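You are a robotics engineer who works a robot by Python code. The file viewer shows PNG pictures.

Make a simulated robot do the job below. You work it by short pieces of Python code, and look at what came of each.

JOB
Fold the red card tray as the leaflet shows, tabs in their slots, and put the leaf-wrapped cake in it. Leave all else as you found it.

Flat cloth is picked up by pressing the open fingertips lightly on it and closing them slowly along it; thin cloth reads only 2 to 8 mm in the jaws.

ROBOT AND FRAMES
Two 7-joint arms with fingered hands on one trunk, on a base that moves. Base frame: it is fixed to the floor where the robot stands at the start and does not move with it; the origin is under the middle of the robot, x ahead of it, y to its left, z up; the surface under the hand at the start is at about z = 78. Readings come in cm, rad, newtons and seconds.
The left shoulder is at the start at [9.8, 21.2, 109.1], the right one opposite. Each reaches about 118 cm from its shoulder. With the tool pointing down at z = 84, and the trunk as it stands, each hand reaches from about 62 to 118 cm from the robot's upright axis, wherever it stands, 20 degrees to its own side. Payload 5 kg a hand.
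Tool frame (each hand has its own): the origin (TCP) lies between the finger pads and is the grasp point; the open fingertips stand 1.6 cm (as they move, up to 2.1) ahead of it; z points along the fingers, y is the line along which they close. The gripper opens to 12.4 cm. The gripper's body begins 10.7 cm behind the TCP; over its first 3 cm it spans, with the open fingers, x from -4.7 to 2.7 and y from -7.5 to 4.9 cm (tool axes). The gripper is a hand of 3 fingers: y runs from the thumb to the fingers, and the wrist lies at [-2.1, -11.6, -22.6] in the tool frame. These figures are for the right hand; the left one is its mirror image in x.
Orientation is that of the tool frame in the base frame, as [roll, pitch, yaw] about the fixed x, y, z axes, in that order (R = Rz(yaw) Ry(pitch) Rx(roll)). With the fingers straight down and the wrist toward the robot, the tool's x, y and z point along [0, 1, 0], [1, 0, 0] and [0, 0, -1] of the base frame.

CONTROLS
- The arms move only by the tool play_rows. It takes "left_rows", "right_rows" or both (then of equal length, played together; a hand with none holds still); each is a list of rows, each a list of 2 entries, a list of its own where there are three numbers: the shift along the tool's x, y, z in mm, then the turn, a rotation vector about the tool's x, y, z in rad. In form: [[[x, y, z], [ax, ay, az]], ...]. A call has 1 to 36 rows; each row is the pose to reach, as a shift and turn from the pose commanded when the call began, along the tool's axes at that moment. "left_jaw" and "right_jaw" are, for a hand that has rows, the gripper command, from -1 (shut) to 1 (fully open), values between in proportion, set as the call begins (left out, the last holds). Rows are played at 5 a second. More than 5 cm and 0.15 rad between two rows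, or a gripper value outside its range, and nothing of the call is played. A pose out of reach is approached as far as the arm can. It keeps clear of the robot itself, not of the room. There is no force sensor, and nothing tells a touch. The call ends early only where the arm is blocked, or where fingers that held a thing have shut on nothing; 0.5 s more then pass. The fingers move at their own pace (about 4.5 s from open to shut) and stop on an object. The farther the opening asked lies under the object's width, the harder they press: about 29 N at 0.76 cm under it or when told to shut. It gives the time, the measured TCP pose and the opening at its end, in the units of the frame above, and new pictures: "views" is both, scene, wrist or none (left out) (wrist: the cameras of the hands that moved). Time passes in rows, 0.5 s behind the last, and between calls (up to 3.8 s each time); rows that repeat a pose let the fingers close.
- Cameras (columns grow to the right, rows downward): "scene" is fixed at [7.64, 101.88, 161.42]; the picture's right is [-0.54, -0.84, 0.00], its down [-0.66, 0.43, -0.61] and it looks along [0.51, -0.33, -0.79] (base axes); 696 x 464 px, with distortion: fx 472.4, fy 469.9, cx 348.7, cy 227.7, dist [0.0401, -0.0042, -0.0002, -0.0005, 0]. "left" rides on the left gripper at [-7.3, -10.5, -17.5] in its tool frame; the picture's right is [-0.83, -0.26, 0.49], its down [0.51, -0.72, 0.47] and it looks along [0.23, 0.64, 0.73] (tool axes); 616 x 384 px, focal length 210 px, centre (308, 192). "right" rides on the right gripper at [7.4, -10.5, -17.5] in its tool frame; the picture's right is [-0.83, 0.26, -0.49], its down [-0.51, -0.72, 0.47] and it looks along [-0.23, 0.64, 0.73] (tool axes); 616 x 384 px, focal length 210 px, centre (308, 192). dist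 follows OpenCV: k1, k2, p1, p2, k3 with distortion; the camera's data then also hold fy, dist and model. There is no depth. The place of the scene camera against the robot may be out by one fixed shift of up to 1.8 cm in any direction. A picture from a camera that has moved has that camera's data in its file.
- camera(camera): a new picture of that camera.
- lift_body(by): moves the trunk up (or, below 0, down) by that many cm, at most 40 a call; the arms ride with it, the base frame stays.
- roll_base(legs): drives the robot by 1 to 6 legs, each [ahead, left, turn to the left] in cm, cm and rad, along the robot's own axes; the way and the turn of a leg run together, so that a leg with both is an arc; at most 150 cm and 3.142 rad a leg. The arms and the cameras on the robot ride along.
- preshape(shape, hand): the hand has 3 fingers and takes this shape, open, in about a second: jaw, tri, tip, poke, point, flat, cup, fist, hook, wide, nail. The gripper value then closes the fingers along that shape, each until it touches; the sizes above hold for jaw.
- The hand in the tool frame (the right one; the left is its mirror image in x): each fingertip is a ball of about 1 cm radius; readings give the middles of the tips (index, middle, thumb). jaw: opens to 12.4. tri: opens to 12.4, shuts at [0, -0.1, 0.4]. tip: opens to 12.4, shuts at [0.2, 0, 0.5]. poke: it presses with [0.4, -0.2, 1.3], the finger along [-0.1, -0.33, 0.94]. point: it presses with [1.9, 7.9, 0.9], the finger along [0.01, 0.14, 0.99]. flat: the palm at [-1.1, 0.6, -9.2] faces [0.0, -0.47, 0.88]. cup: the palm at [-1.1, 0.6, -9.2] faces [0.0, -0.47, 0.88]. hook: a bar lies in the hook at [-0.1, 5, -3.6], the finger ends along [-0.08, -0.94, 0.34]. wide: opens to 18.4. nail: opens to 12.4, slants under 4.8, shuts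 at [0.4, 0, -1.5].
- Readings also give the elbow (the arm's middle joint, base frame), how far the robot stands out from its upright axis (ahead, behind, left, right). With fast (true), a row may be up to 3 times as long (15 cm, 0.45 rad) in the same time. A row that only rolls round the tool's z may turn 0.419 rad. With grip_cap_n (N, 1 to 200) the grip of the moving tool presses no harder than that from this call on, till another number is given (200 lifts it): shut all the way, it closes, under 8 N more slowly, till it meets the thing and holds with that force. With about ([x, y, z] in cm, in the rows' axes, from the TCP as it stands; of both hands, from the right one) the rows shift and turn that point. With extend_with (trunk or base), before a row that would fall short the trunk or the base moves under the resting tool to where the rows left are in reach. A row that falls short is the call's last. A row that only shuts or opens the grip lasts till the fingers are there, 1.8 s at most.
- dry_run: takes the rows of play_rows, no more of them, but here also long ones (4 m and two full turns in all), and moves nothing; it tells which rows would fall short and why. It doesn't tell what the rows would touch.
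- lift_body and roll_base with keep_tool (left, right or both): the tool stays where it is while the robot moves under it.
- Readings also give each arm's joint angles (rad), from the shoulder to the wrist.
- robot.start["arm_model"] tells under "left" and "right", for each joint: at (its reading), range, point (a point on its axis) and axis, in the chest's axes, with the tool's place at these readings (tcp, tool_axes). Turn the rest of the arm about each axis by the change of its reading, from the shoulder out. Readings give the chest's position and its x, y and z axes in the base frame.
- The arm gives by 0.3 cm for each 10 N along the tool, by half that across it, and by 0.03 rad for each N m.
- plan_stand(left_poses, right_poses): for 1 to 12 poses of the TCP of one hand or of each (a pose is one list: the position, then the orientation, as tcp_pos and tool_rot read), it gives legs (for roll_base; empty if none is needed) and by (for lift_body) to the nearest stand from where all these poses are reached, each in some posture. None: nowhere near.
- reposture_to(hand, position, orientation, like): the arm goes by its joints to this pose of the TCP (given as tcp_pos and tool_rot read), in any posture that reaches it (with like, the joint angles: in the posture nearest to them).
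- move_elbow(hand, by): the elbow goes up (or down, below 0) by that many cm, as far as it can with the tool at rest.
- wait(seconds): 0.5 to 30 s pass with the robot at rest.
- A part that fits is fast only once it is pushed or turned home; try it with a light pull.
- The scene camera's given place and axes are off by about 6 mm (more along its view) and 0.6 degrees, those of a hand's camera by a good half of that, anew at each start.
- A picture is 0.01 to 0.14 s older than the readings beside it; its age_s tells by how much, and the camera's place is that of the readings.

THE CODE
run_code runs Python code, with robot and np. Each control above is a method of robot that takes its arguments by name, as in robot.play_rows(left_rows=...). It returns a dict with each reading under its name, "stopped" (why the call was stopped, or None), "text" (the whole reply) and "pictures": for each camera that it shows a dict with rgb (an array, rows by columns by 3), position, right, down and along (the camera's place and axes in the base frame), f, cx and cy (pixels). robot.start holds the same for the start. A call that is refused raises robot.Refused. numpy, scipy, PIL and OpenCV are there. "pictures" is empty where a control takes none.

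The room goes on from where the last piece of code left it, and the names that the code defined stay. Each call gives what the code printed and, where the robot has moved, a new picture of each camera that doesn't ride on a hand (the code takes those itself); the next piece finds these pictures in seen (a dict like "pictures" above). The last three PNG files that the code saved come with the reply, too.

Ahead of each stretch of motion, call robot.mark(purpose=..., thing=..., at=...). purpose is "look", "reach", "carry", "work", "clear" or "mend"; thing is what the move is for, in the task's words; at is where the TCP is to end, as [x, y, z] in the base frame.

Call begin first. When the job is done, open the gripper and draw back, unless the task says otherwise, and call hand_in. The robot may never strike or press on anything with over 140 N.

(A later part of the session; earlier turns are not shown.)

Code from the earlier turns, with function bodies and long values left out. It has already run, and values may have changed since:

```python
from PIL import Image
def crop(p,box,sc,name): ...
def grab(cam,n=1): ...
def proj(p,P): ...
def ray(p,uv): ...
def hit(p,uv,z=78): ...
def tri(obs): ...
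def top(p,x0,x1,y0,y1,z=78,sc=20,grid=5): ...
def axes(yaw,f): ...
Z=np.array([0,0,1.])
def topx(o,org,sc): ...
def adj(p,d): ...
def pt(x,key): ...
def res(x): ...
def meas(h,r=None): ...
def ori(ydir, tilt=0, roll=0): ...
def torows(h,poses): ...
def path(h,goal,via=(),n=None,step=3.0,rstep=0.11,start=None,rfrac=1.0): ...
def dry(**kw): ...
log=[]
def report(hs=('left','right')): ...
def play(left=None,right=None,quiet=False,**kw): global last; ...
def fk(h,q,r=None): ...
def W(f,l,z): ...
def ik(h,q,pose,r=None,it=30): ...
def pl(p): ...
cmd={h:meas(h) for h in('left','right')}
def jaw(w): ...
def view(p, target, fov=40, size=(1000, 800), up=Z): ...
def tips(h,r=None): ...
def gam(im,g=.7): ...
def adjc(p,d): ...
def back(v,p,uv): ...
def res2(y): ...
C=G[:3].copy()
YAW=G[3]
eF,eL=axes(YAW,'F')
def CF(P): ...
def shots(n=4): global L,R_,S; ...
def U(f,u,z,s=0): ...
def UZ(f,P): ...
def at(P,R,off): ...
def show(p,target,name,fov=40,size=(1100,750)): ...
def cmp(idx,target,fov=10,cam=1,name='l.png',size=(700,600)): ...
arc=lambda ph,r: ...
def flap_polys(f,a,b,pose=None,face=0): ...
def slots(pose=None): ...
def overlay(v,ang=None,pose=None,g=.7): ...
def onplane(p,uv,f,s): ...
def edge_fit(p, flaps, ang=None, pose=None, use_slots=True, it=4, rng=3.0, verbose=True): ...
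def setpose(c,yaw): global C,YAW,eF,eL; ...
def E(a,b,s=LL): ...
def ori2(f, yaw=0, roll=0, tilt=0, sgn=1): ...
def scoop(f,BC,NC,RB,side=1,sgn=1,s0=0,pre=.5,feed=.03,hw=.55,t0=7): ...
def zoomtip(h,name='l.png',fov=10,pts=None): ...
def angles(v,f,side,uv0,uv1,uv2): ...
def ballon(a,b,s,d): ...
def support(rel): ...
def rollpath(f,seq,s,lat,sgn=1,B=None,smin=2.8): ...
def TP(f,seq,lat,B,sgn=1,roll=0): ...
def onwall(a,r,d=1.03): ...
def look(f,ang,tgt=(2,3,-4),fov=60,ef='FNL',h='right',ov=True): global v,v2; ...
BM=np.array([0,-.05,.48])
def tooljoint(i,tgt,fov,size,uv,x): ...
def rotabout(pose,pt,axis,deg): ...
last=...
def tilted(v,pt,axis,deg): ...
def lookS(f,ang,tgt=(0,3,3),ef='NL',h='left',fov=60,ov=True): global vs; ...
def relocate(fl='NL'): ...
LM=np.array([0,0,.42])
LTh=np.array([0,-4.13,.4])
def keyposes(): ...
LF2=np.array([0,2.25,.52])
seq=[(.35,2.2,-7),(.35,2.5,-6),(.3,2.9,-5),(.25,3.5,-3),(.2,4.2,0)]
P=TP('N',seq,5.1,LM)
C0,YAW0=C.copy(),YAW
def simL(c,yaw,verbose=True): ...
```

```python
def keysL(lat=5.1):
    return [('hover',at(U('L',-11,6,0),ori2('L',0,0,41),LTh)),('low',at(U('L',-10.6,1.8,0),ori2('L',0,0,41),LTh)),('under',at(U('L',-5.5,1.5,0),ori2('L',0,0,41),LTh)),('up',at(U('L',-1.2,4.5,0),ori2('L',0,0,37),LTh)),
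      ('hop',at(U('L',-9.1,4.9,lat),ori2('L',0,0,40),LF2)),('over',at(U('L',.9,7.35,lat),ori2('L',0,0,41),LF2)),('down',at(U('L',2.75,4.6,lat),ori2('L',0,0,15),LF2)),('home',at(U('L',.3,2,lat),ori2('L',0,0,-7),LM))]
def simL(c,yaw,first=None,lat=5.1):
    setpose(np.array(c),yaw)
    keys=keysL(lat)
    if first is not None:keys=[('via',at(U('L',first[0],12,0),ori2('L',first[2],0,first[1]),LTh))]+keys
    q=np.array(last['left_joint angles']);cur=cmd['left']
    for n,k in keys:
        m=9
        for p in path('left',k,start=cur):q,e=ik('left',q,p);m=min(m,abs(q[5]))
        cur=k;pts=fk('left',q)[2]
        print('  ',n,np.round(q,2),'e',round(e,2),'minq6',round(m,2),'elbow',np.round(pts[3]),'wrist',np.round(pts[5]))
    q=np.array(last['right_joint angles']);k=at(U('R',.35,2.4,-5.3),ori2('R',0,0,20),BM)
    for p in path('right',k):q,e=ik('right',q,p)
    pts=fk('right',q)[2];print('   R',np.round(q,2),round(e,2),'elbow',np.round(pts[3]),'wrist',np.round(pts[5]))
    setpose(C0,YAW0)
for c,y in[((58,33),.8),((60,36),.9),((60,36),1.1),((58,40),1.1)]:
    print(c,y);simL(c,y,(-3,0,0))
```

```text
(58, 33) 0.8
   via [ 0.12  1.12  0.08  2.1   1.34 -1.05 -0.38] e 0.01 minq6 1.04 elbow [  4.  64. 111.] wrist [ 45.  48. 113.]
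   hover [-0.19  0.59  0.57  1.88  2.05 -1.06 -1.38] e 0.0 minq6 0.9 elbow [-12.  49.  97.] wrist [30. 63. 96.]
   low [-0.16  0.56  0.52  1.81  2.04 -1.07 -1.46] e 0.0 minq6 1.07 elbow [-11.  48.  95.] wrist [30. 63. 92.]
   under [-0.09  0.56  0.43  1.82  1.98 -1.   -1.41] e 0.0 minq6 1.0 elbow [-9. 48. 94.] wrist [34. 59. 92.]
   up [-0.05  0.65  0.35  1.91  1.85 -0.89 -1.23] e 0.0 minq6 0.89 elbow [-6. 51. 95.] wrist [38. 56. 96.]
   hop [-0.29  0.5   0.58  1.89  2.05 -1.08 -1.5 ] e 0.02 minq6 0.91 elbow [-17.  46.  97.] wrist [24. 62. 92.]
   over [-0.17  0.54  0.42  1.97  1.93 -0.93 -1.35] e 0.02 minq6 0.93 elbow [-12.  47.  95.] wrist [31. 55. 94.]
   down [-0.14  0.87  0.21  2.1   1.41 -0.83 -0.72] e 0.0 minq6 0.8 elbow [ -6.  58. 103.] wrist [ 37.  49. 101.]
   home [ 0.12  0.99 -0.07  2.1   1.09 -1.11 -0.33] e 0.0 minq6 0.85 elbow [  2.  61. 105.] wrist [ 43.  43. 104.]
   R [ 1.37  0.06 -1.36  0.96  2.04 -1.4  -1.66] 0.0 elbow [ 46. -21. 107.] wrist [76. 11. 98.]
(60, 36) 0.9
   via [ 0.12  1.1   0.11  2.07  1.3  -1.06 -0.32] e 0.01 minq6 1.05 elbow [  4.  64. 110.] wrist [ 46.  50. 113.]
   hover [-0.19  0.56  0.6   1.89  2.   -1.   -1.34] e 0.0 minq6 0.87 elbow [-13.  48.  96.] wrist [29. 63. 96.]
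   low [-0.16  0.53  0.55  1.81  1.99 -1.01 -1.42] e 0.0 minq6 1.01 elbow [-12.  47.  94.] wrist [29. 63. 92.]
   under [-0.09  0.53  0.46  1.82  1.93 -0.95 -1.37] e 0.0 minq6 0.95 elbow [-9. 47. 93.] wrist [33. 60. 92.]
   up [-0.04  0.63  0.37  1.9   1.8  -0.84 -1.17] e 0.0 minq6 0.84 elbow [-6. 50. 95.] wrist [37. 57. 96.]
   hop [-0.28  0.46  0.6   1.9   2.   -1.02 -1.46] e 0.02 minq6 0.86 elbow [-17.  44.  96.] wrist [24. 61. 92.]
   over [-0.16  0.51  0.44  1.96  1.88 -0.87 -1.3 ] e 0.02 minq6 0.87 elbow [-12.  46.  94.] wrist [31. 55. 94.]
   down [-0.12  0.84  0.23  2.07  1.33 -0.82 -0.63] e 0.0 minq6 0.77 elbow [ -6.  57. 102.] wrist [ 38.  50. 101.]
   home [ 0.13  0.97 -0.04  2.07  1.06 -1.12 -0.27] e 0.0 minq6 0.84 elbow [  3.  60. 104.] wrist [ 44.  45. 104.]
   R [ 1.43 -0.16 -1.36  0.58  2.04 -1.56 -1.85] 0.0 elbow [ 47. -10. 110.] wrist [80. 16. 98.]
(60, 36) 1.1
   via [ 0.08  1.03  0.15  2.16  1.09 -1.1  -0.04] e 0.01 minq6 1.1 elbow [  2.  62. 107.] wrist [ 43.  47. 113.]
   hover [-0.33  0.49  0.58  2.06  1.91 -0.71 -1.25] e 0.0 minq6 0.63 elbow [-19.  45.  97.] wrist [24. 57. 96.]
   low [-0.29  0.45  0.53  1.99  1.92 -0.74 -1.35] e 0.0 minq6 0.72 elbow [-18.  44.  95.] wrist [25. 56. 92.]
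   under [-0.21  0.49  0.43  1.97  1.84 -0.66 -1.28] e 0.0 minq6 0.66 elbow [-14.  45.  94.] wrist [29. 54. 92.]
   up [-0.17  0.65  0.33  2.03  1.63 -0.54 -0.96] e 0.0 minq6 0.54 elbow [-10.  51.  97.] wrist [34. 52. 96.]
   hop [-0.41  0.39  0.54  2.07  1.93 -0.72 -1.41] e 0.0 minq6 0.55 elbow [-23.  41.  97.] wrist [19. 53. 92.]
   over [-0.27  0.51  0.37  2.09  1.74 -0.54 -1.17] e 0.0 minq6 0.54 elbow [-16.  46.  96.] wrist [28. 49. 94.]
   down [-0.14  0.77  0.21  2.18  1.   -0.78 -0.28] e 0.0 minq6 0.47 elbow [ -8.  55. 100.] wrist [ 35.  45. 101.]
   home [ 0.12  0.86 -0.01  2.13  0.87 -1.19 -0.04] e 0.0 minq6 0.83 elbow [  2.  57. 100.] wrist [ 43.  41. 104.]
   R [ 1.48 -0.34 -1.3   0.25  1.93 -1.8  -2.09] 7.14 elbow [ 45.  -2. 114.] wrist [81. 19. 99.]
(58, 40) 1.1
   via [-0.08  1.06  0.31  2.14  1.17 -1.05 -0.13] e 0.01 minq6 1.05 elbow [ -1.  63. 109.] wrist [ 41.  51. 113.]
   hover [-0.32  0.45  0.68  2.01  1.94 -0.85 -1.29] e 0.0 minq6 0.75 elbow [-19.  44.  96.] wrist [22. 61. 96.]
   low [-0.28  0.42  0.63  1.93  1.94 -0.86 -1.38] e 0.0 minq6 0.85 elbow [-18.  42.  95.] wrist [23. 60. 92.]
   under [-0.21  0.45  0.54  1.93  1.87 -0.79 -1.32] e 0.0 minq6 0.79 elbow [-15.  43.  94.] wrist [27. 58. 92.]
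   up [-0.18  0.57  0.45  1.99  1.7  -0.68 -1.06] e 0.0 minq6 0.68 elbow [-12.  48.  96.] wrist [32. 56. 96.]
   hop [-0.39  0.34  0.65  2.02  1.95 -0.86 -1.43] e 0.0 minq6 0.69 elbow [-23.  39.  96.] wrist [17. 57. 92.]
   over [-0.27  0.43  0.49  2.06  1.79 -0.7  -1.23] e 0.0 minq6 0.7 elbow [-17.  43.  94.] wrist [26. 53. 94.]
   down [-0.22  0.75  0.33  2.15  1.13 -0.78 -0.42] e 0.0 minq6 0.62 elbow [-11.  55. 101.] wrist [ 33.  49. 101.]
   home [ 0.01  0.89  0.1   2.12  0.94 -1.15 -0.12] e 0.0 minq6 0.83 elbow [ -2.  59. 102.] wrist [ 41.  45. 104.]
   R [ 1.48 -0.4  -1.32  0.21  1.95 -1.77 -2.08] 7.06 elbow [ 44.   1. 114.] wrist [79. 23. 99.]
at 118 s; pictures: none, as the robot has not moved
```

```python
relocate('L');C0,YAW0=C.copy(),YAW
pinch=at(U('R',.35,2.4,-5.3),ori2('R',0,0,10),BM)
lup=U('N',.2,13,5.1)
rmid=at(U('R',1.2,2.6,1.4),ori2('R',0,0,0),BM)
CG,YG=np.array([58,35.,0]),.82
setpose(CG,YG)
lvia=at(U('L',-3,12.5,0),ori2('L',0,0,3),LTh);lhov=at(U('L',-11.3,6.5,0),ori2('L',0,0,41),LTh)
pinch2=at(U('R',.35,2.4,-5.3),ori2('R',0,0,10),BM)
tipped=rotabout(pinch2,W(0,-9.5,78),eF,11)
setpose(C0,YAW0)
PL=path('left',lvia,via=[lup,lup],n=26)
PR=[cmd['right']]*4+path('right',pinch,via=[rmid[0]],n=8)
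for i in range(0,12):print(i,UZ('N',PL[i][0]),UZ('R',PR[i][0]))
r=dry(left=PL,right=PR+[pinch]*14)
```

```text
n 47 rms 0.15 shift F,L [0.026 0.12 ] dyaw -0.0042
0 [0.191 4.675 5.17 ] [1.569 1.147 1.503]
1 [0.191 4.838 5.169] [1.569 1.147 1.503]
2 [0.191 5.111 5.166] [1.569 1.147 1.503]
3 [0.192 5.493 5.163] [1.569 1.147 1.503]
4 [0.192 5.985 5.158] [1.502 1.5   1.422]
5 [0.194 6.55  5.152] [1.287 2.201 0.696]
6 [0.196 7.118 5.144] [ 1.069  2.584 -0.401]
7 [0.2   7.685 5.133] [ 0.872  2.775 -1.553]
8 [0.206 8.253 5.119] [ 0.69   2.868 -2.72 ]
9 [0.214 8.82  5.099] [ 0.516  2.899 -3.892]
10 [0.227 9.387 5.071] [ 0.367  2.891 -4.933]
11 [0.247 9.952 5.031] [ 0.316  2.881 -5.3  ]
every row is in reach
left fingertips at the last pose, as now bent (base frame): [[53.4, 38.1, 90.7], [55.1, 40.0, 90.7], [49.9, 42.6, 90.6]]
right fingertips at the last pose, as now bent (base frame): [[54.6, 37.4, 81.1], [56.8, 38.4, 81.1], [58.7, 30.5, 79.8]]
at 118 s; pictures: scene
```

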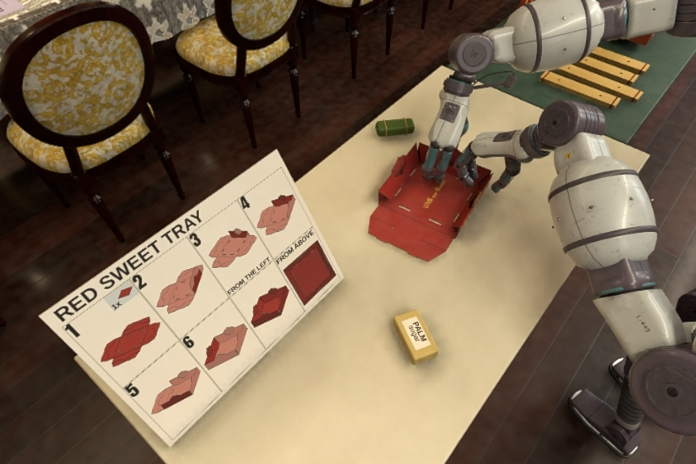

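```python
def spheres(h,pose,w):
    m=1 if h=='right' else -1;a=w/2+1
    Q=[(.9,a,.5,1),(-1.6,a,.5,1),(0,-a,.4,1),(1.2,a*.7+2.4,-2.5,1.3),(-1.6,a*.7+2.4,-2.5,1.3),(1.5,a*.4+3,-5.5,1.4),(-1.8,a*.4+3,-5.5,1.4),(1.3,2.5,-10,2),(-1.9,2.5,-10,2),
       (0,-a*.7-2,-3,1.4),(0,-a*.4-3,-6.5,1.9),(-.5,-4,-11,3),(-.8,0,-13,4.2),(-1,-4,-16,4.5),(-2.1,-11.6,-22.6,6),(7.4,-10.5,-17.5,3)]
    Q=np.array(Q,float);Q[:,0]*=m;return pose[0]+Q[:,:3]@pose[1].T,Q[:,3]
def clr(pl,pr,wl=6,wr=6):
    A,ra=spheres('left',pl,wl);B,rb=spheres('right',pr,wr);return round((np.linalg.norm(A[:,None]-B[None],axis=2)-ra[:,None]-rb[None]).min(),1)
lvia=(np.array([44.5,47.5,90.]),lvia[1])
lup=U('N',.0,10.5,5.1)
PL=path('left',lvia,via=[lup,lup],n=15)
PR=[cmd['right']]*6+path('right',pinch,via=[rmid[0]],n=9)
for a,b in zip(PL,PR):print(clr(a,b,6,6),UZ('N',spheres('left',a,6)[0][1]),UZ('N',spheres('left',a,6)[0][2]))
r=dry(left=PL,right=PR)
```

```text
1.5 [4.204 4.37  3.621] [-3.817  4.466  5.114]
1.4 [4.252 5.122 3.812] [-3.833  5.203  4.905]
1.1 [4.306 6.373 4.102] [-3.842  6.431  4.522]
0.8 [4.314 7.85  4.263] [-3.836  7.876  3.873]
1.1 [4.23  9.094 3.887] [-3.841  9.087  2.691]
1.7 [4.068 9.834 3.03 ] [-3.844  9.792  1.04 ]
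2.3 [ 3.86  10.27   2.036] [-3.816 10.192 -0.73 ]
2.7 [ 3.61  10.577  1.002] [-3.753 10.462 -2.511]
3.3 [ 3.319 10.824 -0.055] [-3.659 10.671 -4.28 ]
4.1 [ 2.989 11.039 -1.131] [-3.535 10.849 -6.027]
5.1 [ 2.621 11.239 -2.228] [-3.384 11.011 -7.746]
6.4 [ 2.216 11.43  -3.348] [-3.211 11.165 -9.435]
7.4 [ 1.854 11.586 -4.303] [ -3.051  11.291 -10.816]
8.0 [ 1.625 11.679 -4.885] [ -2.949  11.366 -11.633]
8.2 [ 1.547 11.71  -5.08 ] [ -2.914  11.391 -11.904]
every row is in reach
left fingertips at the last pose, as now bent (base frame): [[46.0, 44.9, 89.6], [47.7, 46.8, 89.6], [42.5, 49.4, 89.5]]
right fingertips at the last pose, as now bent (base frame): [[54.6, 37.4, 81.1], [56.8, 38.4, 81.1], [58.7, 30.5, 79.8]]
at 118 s; pictures: scene
```

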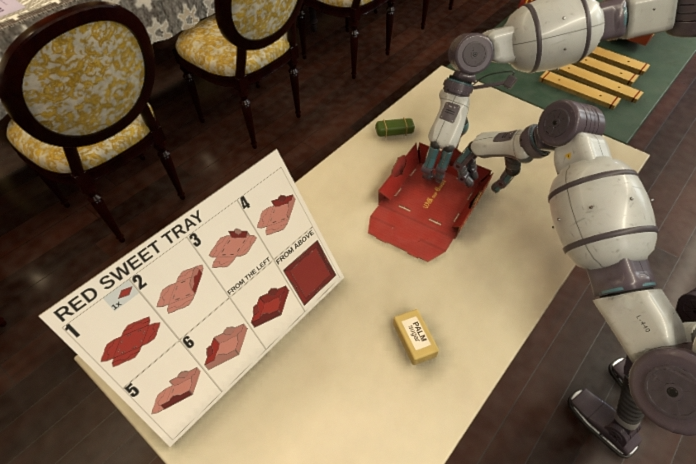

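```python
lup=U('N',-1.2,10.5,4.6)
PL=path('left',lvia,via=[lup,lup],n=15)
print([clr(a,b,3.7,6) for a,b in zip(PL,PR)])
robot.mark(purpose='reach',thing='right wall of the red card tray',at=[float(x) for x in pinch[0]])
play(left=PL,right=PR,right_jaw=jaw(3.6))
print(last['left_joint angles'],last['right_joint angles'])
lookS('R',(89,154),tgt=(1,2,-2),ef='L',h='right',ov=True)
```

```text
[np.float64(2.0), np.float64(2.1), np.float64(2.3), np.float64(2.3), np.float64(2.7), np.float64(3.2), np.float64(3.7), np.float64(4.0), np.float64(4.5), np.float64(5.2), np.float64(6.1), np.float64(7.3), np.float64(8.1), np.float64(8.6), np.float64(8.9)]
left tcp [44.79 47.64 89.77] err [ 0.29  0.14 -0.23] rot [ 0.002 -0.002  0.002] w 3.78 tips [[-0.92, 2.83, 0.55], [1.58, 2.76, 0.45], [0.04, -2.91, 0.31]] elbow [-7.21, 63.02, 110.84]
right tcp [57.06 34.15 80.86] err [ 0.098  0.003 -0.021] rot [ 0.003  0.005 -0.002] w 3.36 tips [[0.86, 2.76, 0.49], [-1.46, 2.68, 0.46], [0.04, -2.94, 0.42]] elbow [46.65, -18.51, 107.94]
[-0.318, 1.012, 0.552, 2.091, 1.511, -1.052, -0.663] [1.401, 0.017, -1.496, 1.208, 1.782, -0.944, -1.084]
n 47 rms 0.16 shift F,L [-0.439  0.821] dyaw 0.0229
[[ 3.081  2.873 -6.065]
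 [ 2.993  2.882 -3.745]
 [-2.541  1.922 -5.258]]
at 121 s; pictures: scene, l.png, r.png, s.png
```

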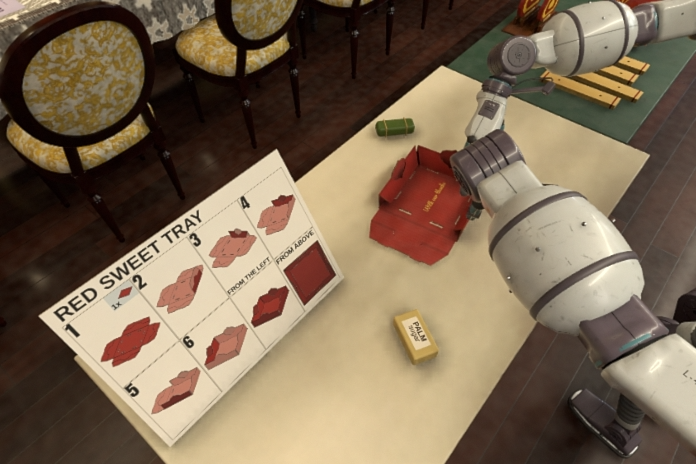

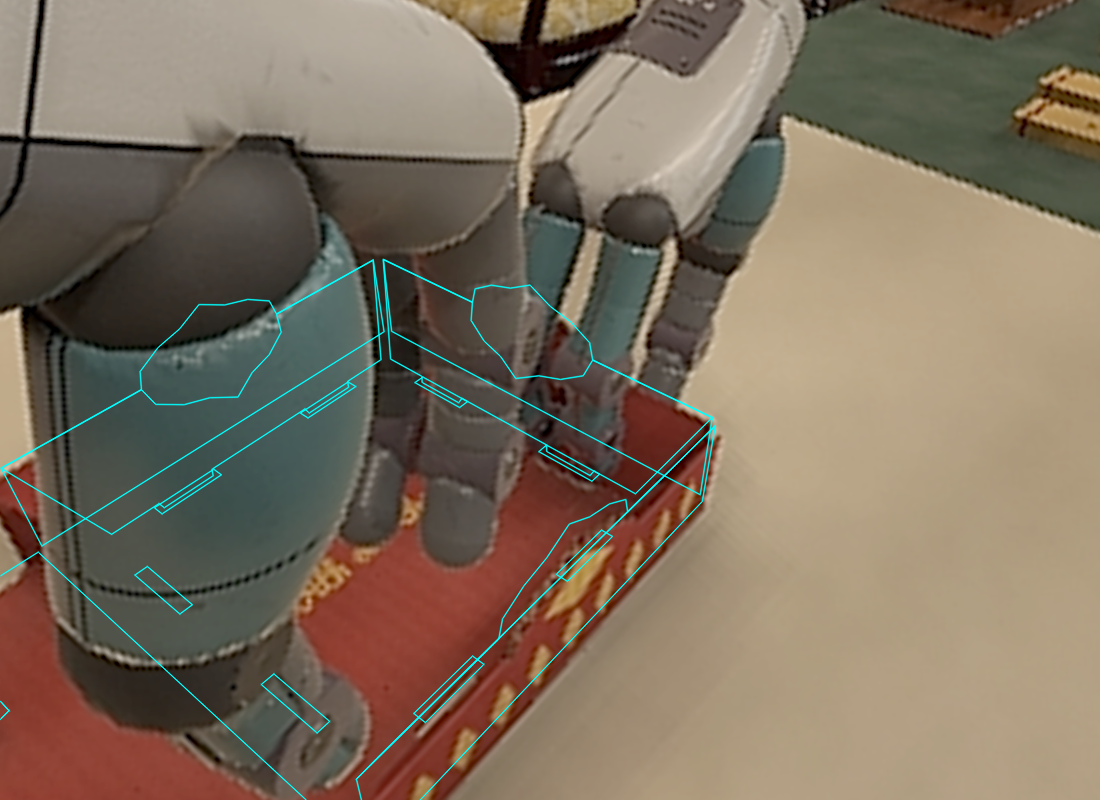

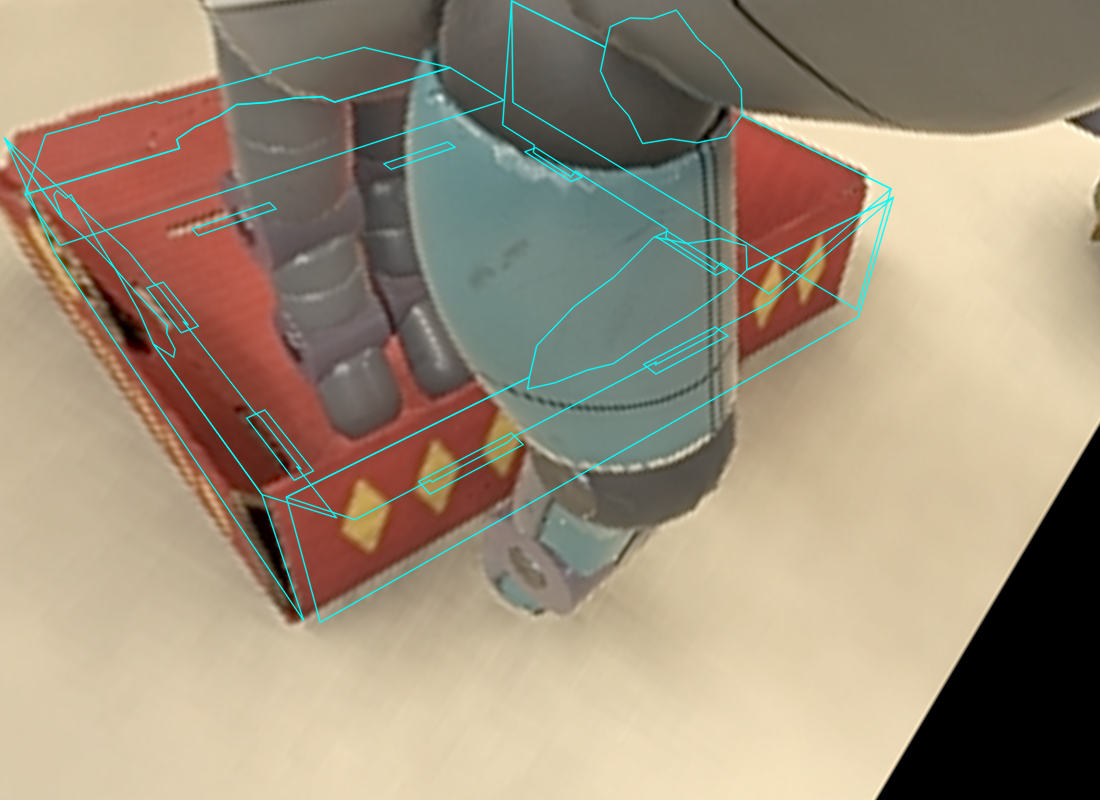

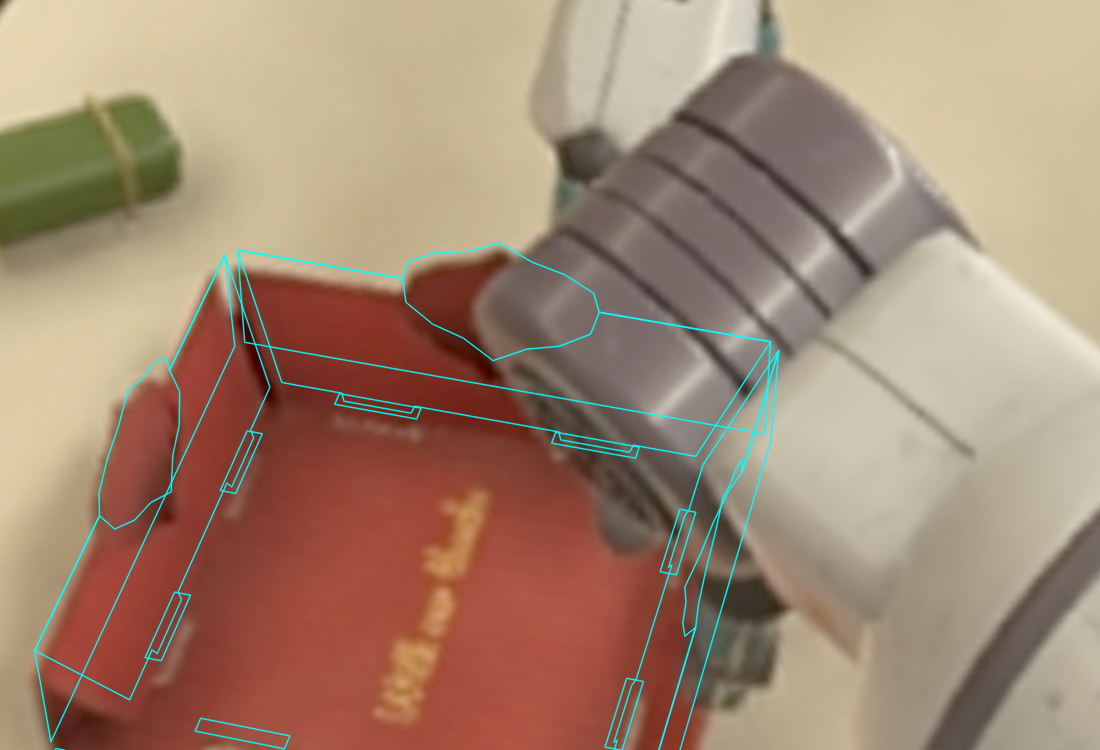

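```python
relocate('L');relocate('L');C0,YAW0=C.copy(),YAW
pinch=at(U('R',.35,2.4,-5.2),ori2('R',0,0,10),BM)
PR=path('right',pinch,n=3)+[pinch]*7
robot.mark(purpose='reach',thing='right wall of the red card tray',at=[float(x) for x in pinch[0]])
play(right=PR,right_jaw=-1,grip_cap_n=14)
lookS('R',(89,154),tgt=(1,2,-2),ef='L',h='right',ov=True)
```

```text
n 47 rms 0.16 shift F,L [-0.439  0.821] dyaw 0.0229
n 47 rms 0.16 shift F,L [0.003 0.081] dyaw -0.0009
right tcp [56.72 34.52 80.98] err [ 0.124 -0.14   0.099] rot [ 0.005  0.004 -0.005] w 0.27 tips [[0.79, 1.0, 0.62], [-1.62, 1.22, 0.49], [0.03, -1.46, 0.38]] elbow [47.03, -17.87, 107.94]
n 47 rms 0.15 shift F,L [-0.204  0.027] dyaw 0.0166
[[ 1.234  2.551 -5.937]
 [ 1.415  2.714 -3.525]
 [-1.233  2.344 -5.189]]
at 123 s; pictures: scene, l.png, r.png, s.png
```

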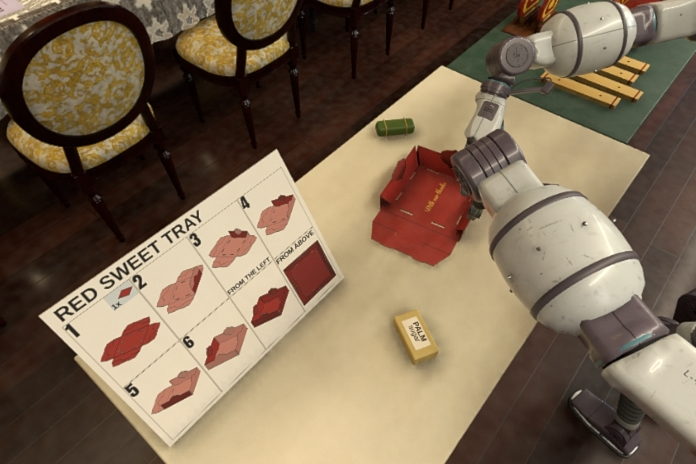

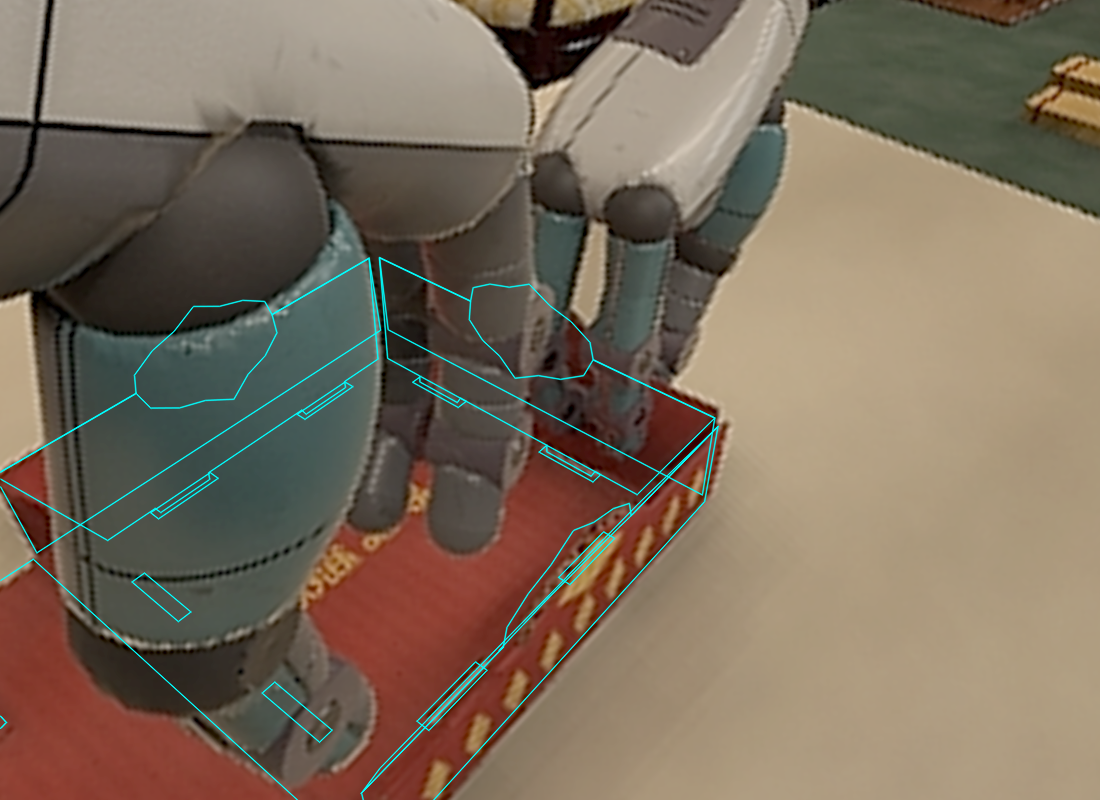

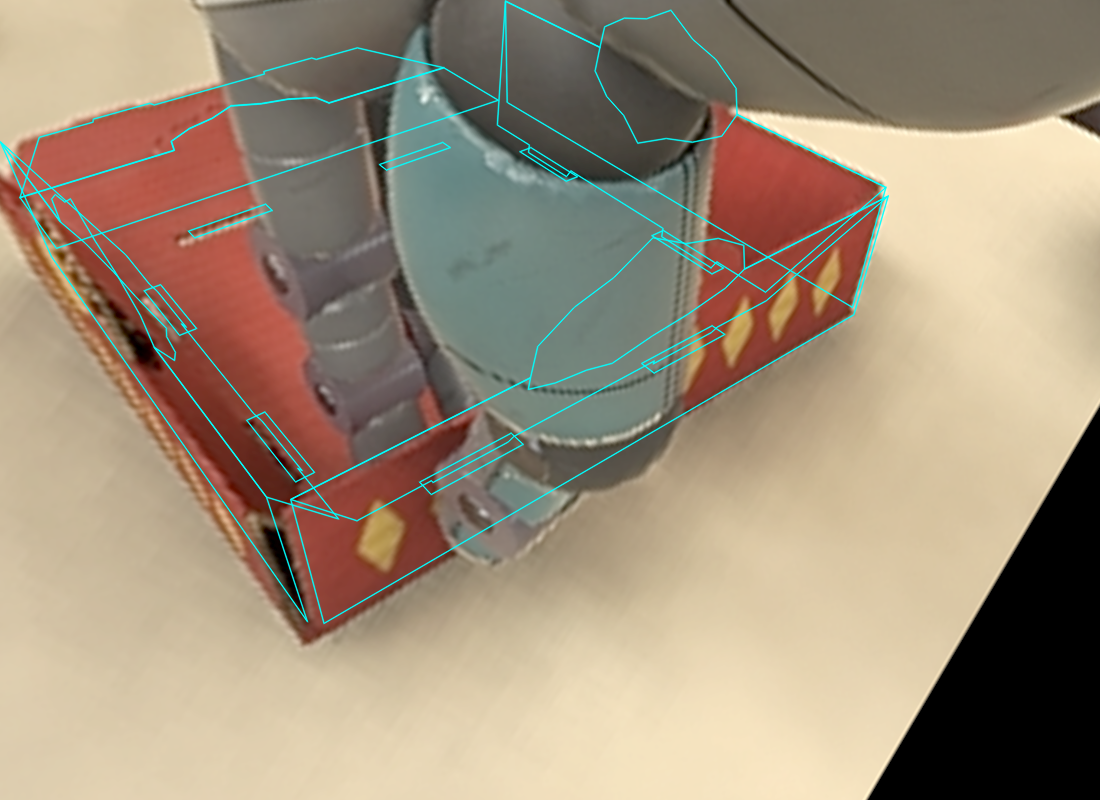

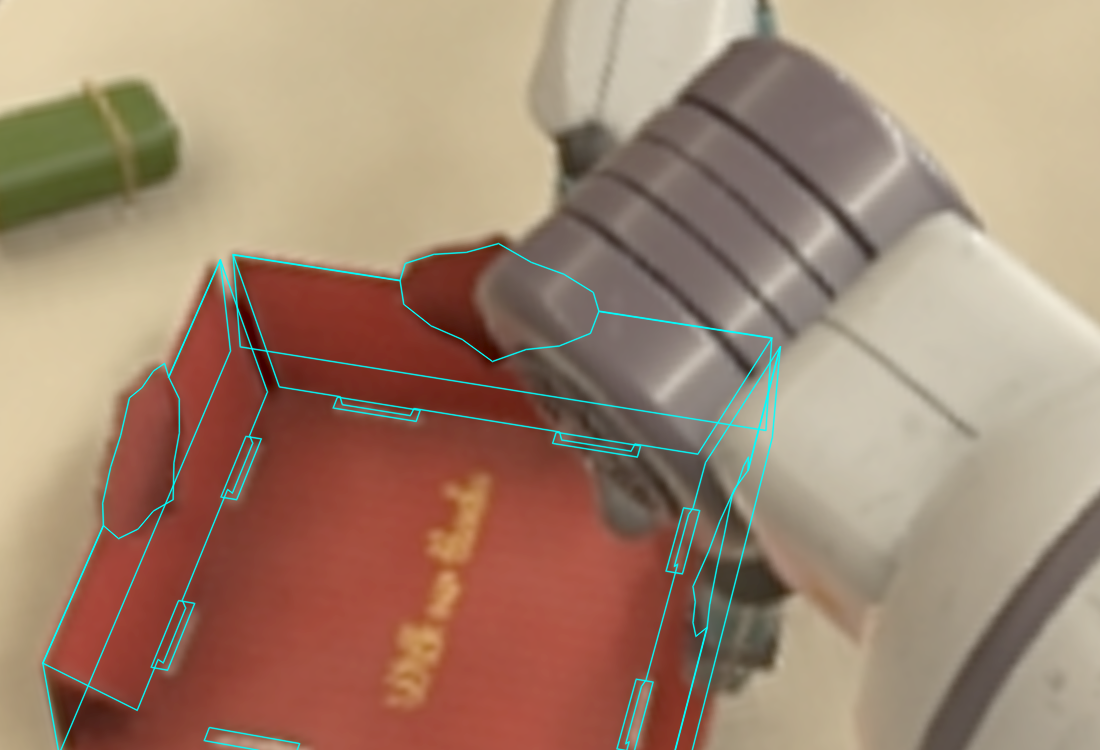

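```python
relocate('L');C0,YAW0=C.copy(),YAW
p2=rotabout(pinch,C0,Z,np.degrees(YG-YAW0));pinch2=(p2[0]+CG-C0,p2[1])
setpose(CG,YG)
TIP=10.5
tipped=rotabout(pinch2,W(0,-9.5,78),eF,TIP);tipped=(tipped[0]+.1*Z,tipped[1])
lhov=at(U('L',-11.5,5.5,0),ori2('L',0,0,41),LTh)
PR=path('right',tipped,via=[(pinch[0]+tipped[0])/2+.6*Z],n=12)+[tipped]*3
PL=[cmd['left']]*4+path('left',lhov,via=[lhov[0]+3*Z],n=11)
print([float(clr(a,b,6,1)) for a,b in zip(PL,PR)])
for a in PL:print(UZ('L',spheres('left',a,6)[0][1]),UZ('L',spheres('left',a,6)[0][2]))
q=np.array(last['left_joint angles'])
for p in PL:q,e=ik('left',q,p)
print(q,fk('left',q)[2][3]);cur=lhov
for n,k in keysL()[1:]:
    m=9
    for p in path('left',k,start=cur):q,e=ik('left',q,p);m=min(m,abs(q[5]))
    cur=k;pts=fk('left',q)[2];print('  ',n,np.round(q,2),'e',round(e,2),'minq6',round(m,2),'elbow',np.round(pts[3]),'wrist',np.round(pts[5]))
r=dry(left=PL,right=PR)
```

```text
n 47 rms 0.15 shift F,L [-0.204  0.027] dyaw 0.0166
[8.5, 9.3, 10.4, 11.5, 12.7, 14.0, 15.4, 16.8, 17.8, 18.9, 19.7, 20.0, 20.1, 20.2, 20.3]
[-4.898 11.71  -1.529] [-12.892  11.391   0.071]
[-4.898 11.71  -1.529] [-12.892  11.391   0.071]
[-4.898 11.71  -1.529] [-12.892  11.391   0.071]
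[-4.898 11.71  -1.529] [-12.892  11.391   0.071]
[-4.856 11.697 -1.539] [-12.843  11.241   0.061]
[-4.779 11.642 -1.557] [-12.732  10.776   0.043]
[-4.729 11.552 -1.573] [-12.596  10.095   0.027]
[-4.724 11.456 -1.583] [-12.459   9.411   0.017]
[-4.755 11.356 -1.589] [-12.314   8.735   0.011]
[-4.815 11.25  -1.594] [-12.155   8.067   0.006]
[-4.903 11.138 -1.597] [-11.983   7.411   0.003]
[-5.017 11.017 -1.599] [-11.796   6.768   0.001]
[-5.154 10.887 -1.6  ] [-11.597   6.144   0.   ]
[-5.261 10.791 -1.6  ] [-11.452   5.724   0.   ]
[-5.299 10.758 -1.6  ] [-11.402   5.585   0.   ]
[-0.182  0.567  0.61   1.85   2.035 -1.101 -1.39 ] [-12.2    48.674  95.827]
   low [-0.15  0.54  0.56  1.79  2.02 -1.1  -1.45] e 0.0 minq6 1.1 elbow [-11.  48.  95.] wrist [30. 64. 92.]
   under [-0.09  0.54  0.47  1.8   1.96 -1.03 -1.41] e 0.0 minq6 1.03 elbow [-9. 47. 93.] wrist [33. 61. 92.]
   up [-0.05  0.62  0.39  1.89  1.84 -0.93 -1.22] e 0.0 minq6 0.93 elbow [-6. 50. 95.] wrist [37. 57. 96.]
   hop [-0.28  0.48  0.61  1.87  2.03 -1.11 -1.49] e 0.02 minq6 0.94 elbow [-17.  45.  96.] wrist [24. 63. 92.]
   over [-0.16  0.51  0.46  1.95  1.92 -0.96 -1.35] e 0.02 minq6 0.96 elbow [-12.  46.  94.] wrist [31. 56. 94.]
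   down [-0.15  0.83  0.26  2.08  1.41 -0.87 -0.74] e 0.0 minq6 0.85 elbow [ -7.  57. 102.] wrist [ 37.  51. 101.]
   home [ 0.08  0.97 -0.01  2.09  1.1  -1.12 -0.36] e 0.0 minq6 0.89 elbow [  2.  61. 104.] wrist [ 43.  45. 104.]
every row is in reach
left fingertips at the last pose, as now bent (base frame): [[46.1, 45.0, 87.9], [47.7, 46.9, 87.9], [43.4, 48.7, 84.4]]
right fingertips at the last pose, as now bent (base frame): [[60.2, 24.9, 80.8], [61.7, 26.7, 81.0], [62.5, 23.8, 80.1]]
at 123 s; pictures: scene
```

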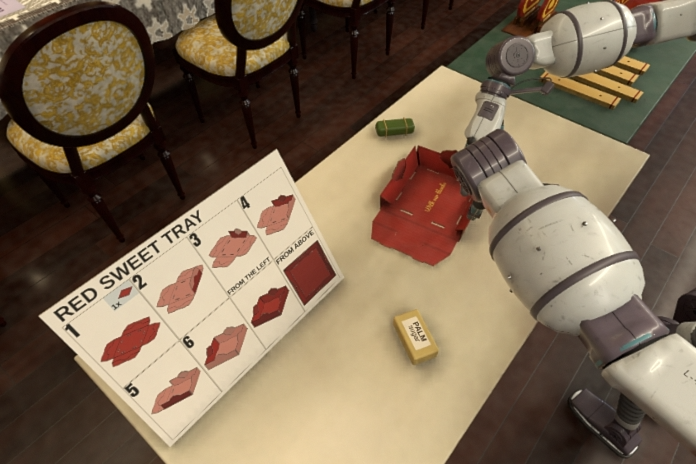

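```python
robot.mark(purpose='carry',thing='red card tray',at=[float(x) for x in tipped[0]])
play(left=PL,right=PR,left_jaw=jaw(6))
shots(4)
piv=W(0,-9.5,78)
for p,n,fov,tg in((L,'l.png',65,(-5,3,0)),(R_,'r.png',60,(6,2,0)),(S,'s.png',25,(3,2,0))):
    v=view(p,U('L',*tg),fov,(1100,800));Image.fromarray(overlay(tilted(v,piv,eF,TIP-.7))).save(n)
print(UZ('L',tips('left')),last['left_joint angles'])
```

```text
left tcp [44.96 47.2  86.49] err [ 0.212 -0.166 -0.021] rot [ 0.001  0.003 -0.001] w 5.83 tips [[-0.9, 3.86, 0.48], [1.56, 3.89, 0.49], [0.01, -4.0, 0.26]] elbow [-12.17, 48.33, 95.39]
right tcp [61.65 24.79 81.1 ] err [0.181 0.078 0.08 ] rot [-0.004 -0.    -0.002] w 0.25 tips [[0.81, 1.12, 0.55], [-1.62, 1.22, 0.49], [0.03, -1.44, 0.39]] elbow [46.33, -17.97, 107.52]
[[ -5.144  10.651   0.877]
 [ -5.112  10.661  -1.583]
 [-11.234   5.678  -0.034]] [-0.175, 0.562, 0.611, 1.85, 2.023, -1.108, -1.382]
at 128 s; pictures: scene, l.png, r.png, s.png
```

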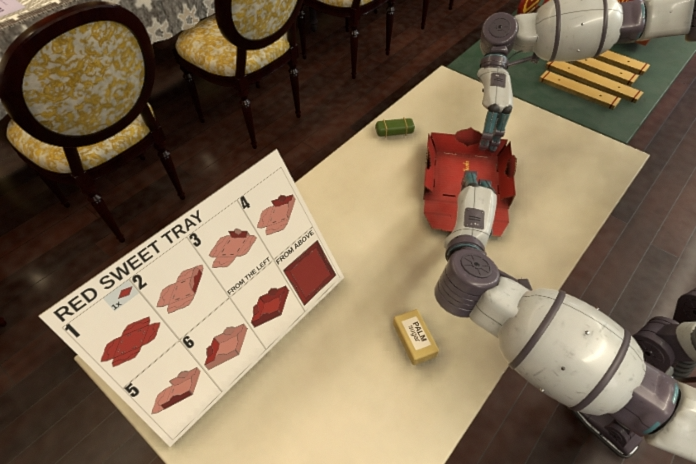

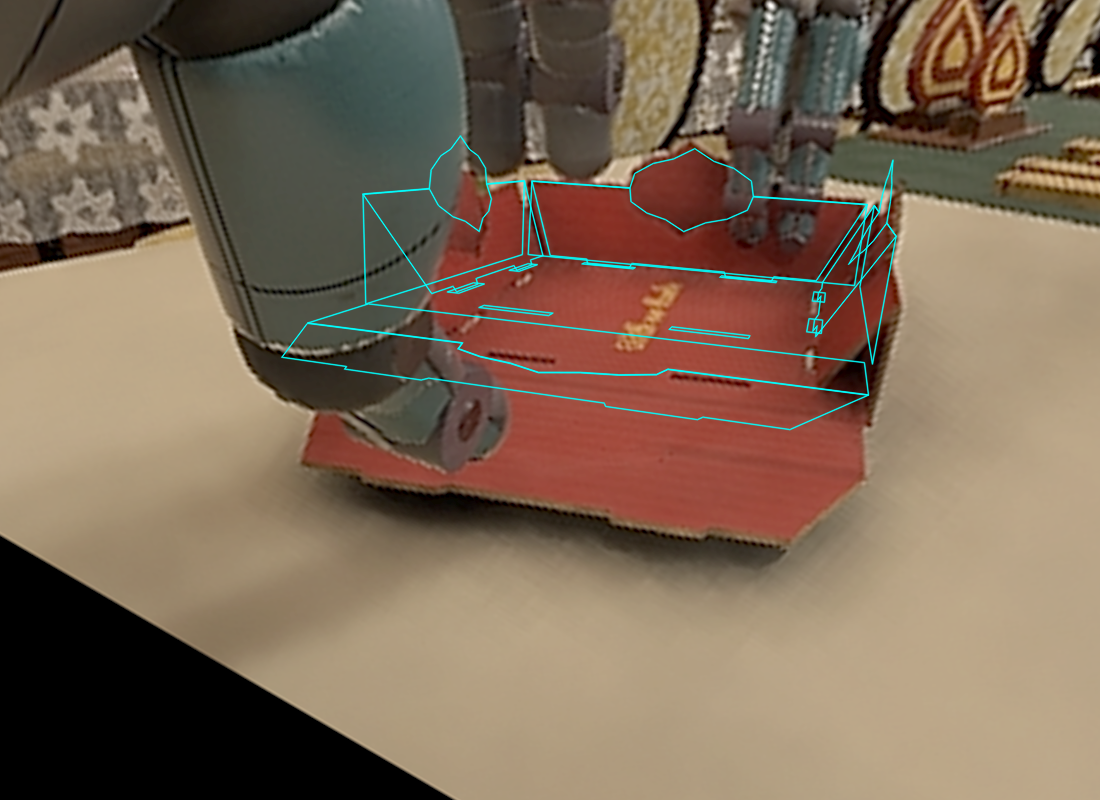

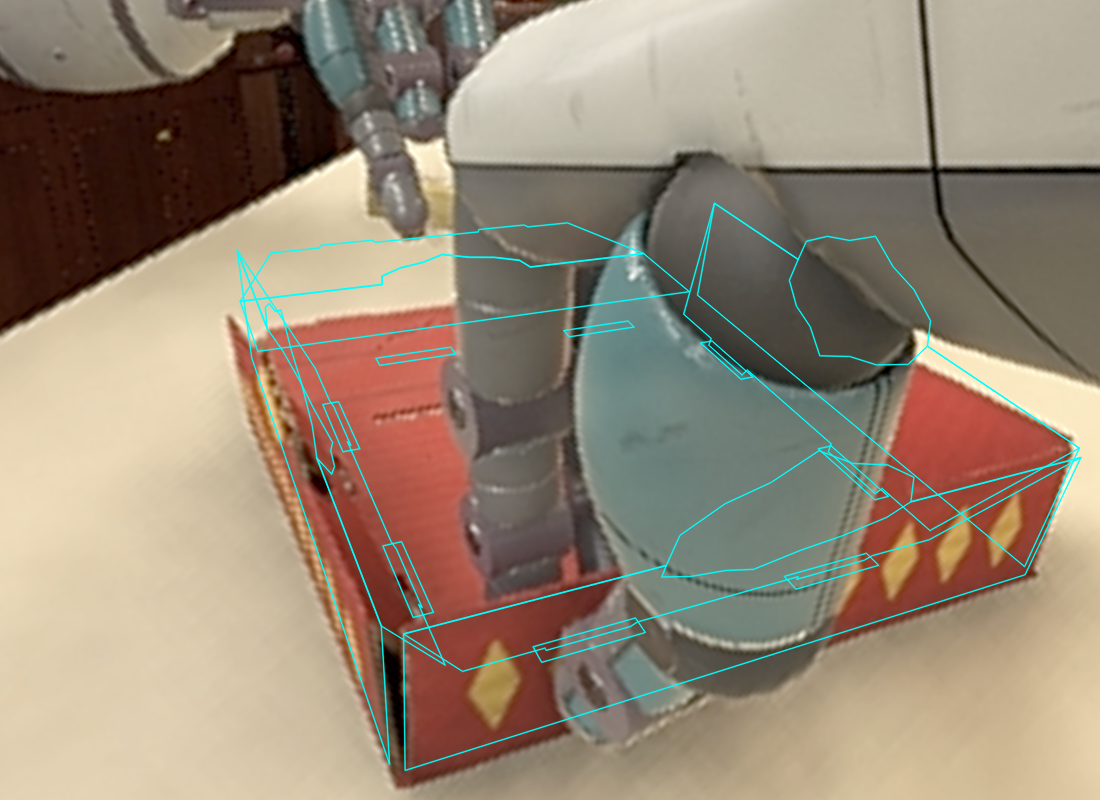

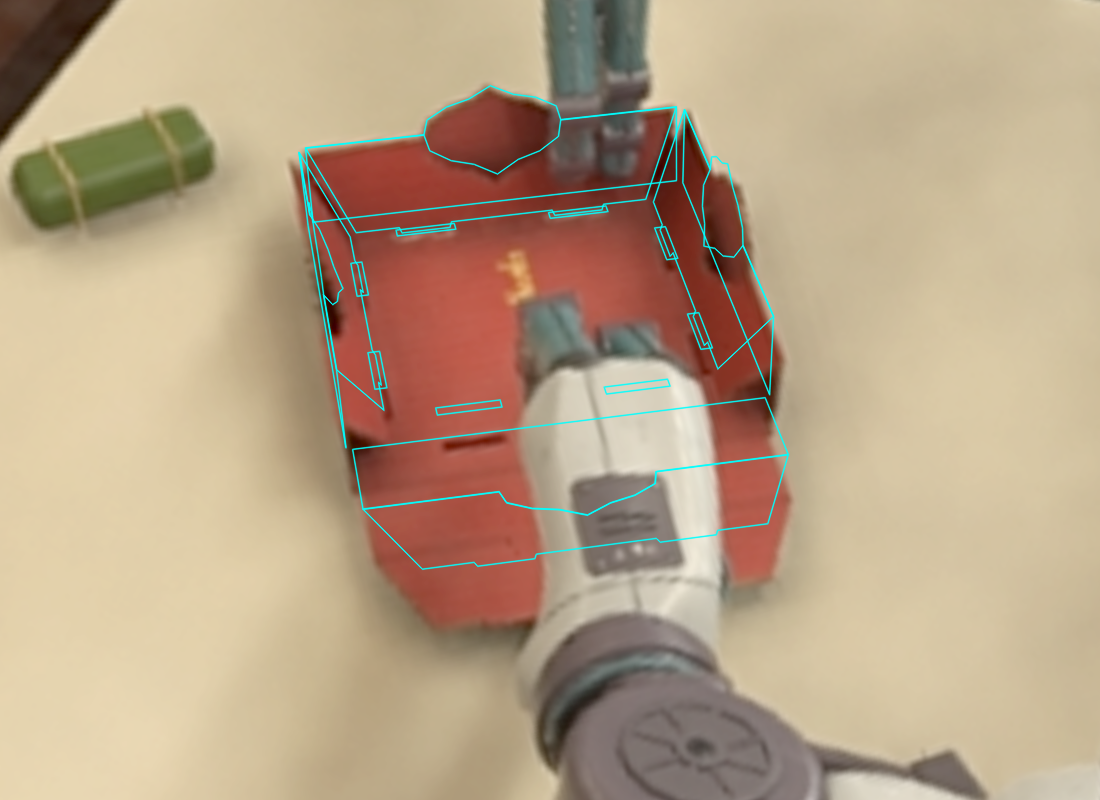

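```python
vl=view(L,U('L',-5,3,0),65,(1100,800));vr=view(R_,U('L',6,2,0),60,(1100,800));vs=view(S,U('L',3,2,0),25,(1100,800))
def tri2(obs):
    A=np.zeros((3,3));b=np.zeros(3)
    for v,uv in obs:
        d=v['along']+(uv[0]-v['cx'])/v['f']*v['right']+(uv[1]-v['cy'])/v['f']*v['down'];d/=np.linalg.norm(d);M=np.eye(3)-np.outer(d,d);A+=M;b+=M@v['position']
    return np.linalg.solve(A,b)
for o in([(vl,(787,545)),(vs,(773,578))],[(vl,(301,461)),(vs,(432,627))],[(vl,(865,480)),(vs,(790,497))],[(vl,(490,356)),(vs,(444,446))],[(vl,(750,382)),(vr,(374,417))]):
    print(UZ('L',tri2(o)))
```

```text
[-8.631  1.708  7.58 ]
[-8.464  1.403 -6.957]
[-3.889  1.258  9.527]
[ 2.121  0.871 -4.95 ]
[2.632 0.997 5.546]
at 128 s; pictures: none, as the robot has not moved
```

```python
tipped2=rotabout(pinch2,piv,eF,18.5);tipped2=(tipped2[0]-.1*Z,tipped2[1])
PR=path('right',tipped2,n=5)
llow=at(U('L',-11.1,1.7,0),ori2('L',0,0,41),LTh)
PL=path('left',llow,n=5)
r=dry(left=PL,right=PR)
if 'every row' in r['text']:
    robot.mark(purpose='reach',thing='left flap of the red card tray',at=[float(x) for x in llow[0]])
    play(left=PL,right=PR)
    shots(4)
    for p,n,fov,tg in((L,'l.png',65,(-5,3,0)),(R_,'r.png',60,(6,2,0)),(S,'s.png',25,(3,2,0))):
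        v=view(p,U('L',*tg),fov,(1100,800));Image.fromarray(overlay(tilted(v,piv,eF,10))).save(n)
    print(UZ('L',tips('left')),last['left_joint angles'])
```

```text
every row is in reach
left fingertips at the last pose, as now bent (base frame): [[47.0, 44.1, 84.9], [48.7, 46.0, 84.9], [43.1, 48.9, 79.8]]
right fingertips at the last pose, as now bent (base frame): [[60.4, 24.7, 80.8], [62.0, 26.4, 80.9], [62.6, 23.7, 79.8]]
left tcp [44.97 47.2  82.7 ] err [-0.07   0.107 -0.011] rot [ 0.001  0.003 -0.001] w 5.83 tips [[-0.9, 3.86, 0.48], [1.56, 3.89, 0.49], [0.01, -4.0, 0.26]] elbow [-11.75, 47.55, 94.55]
right tcp [61.73 24.38 80.92] err [-0.035 -0.055  0.136] rot [ 0.001 -0.    -0.004] w 0.22 tips [[0.81, 1.12, 0.55], [-1.62, 1.22, 0.49], [0.03, -1.44, 0.39]] elbow [45.93, -16.51, 106.51]
[[ -5.136   6.861   0.87 ]
 [ -5.105   6.871  -1.59 ]
 [-11.227   1.888  -0.041]] [-0.152, 0.541, 0.567, 1.785, 2.021, -1.112, -1.456]
at 129 s; pictures: scene, l.png, r.png, s.png
```

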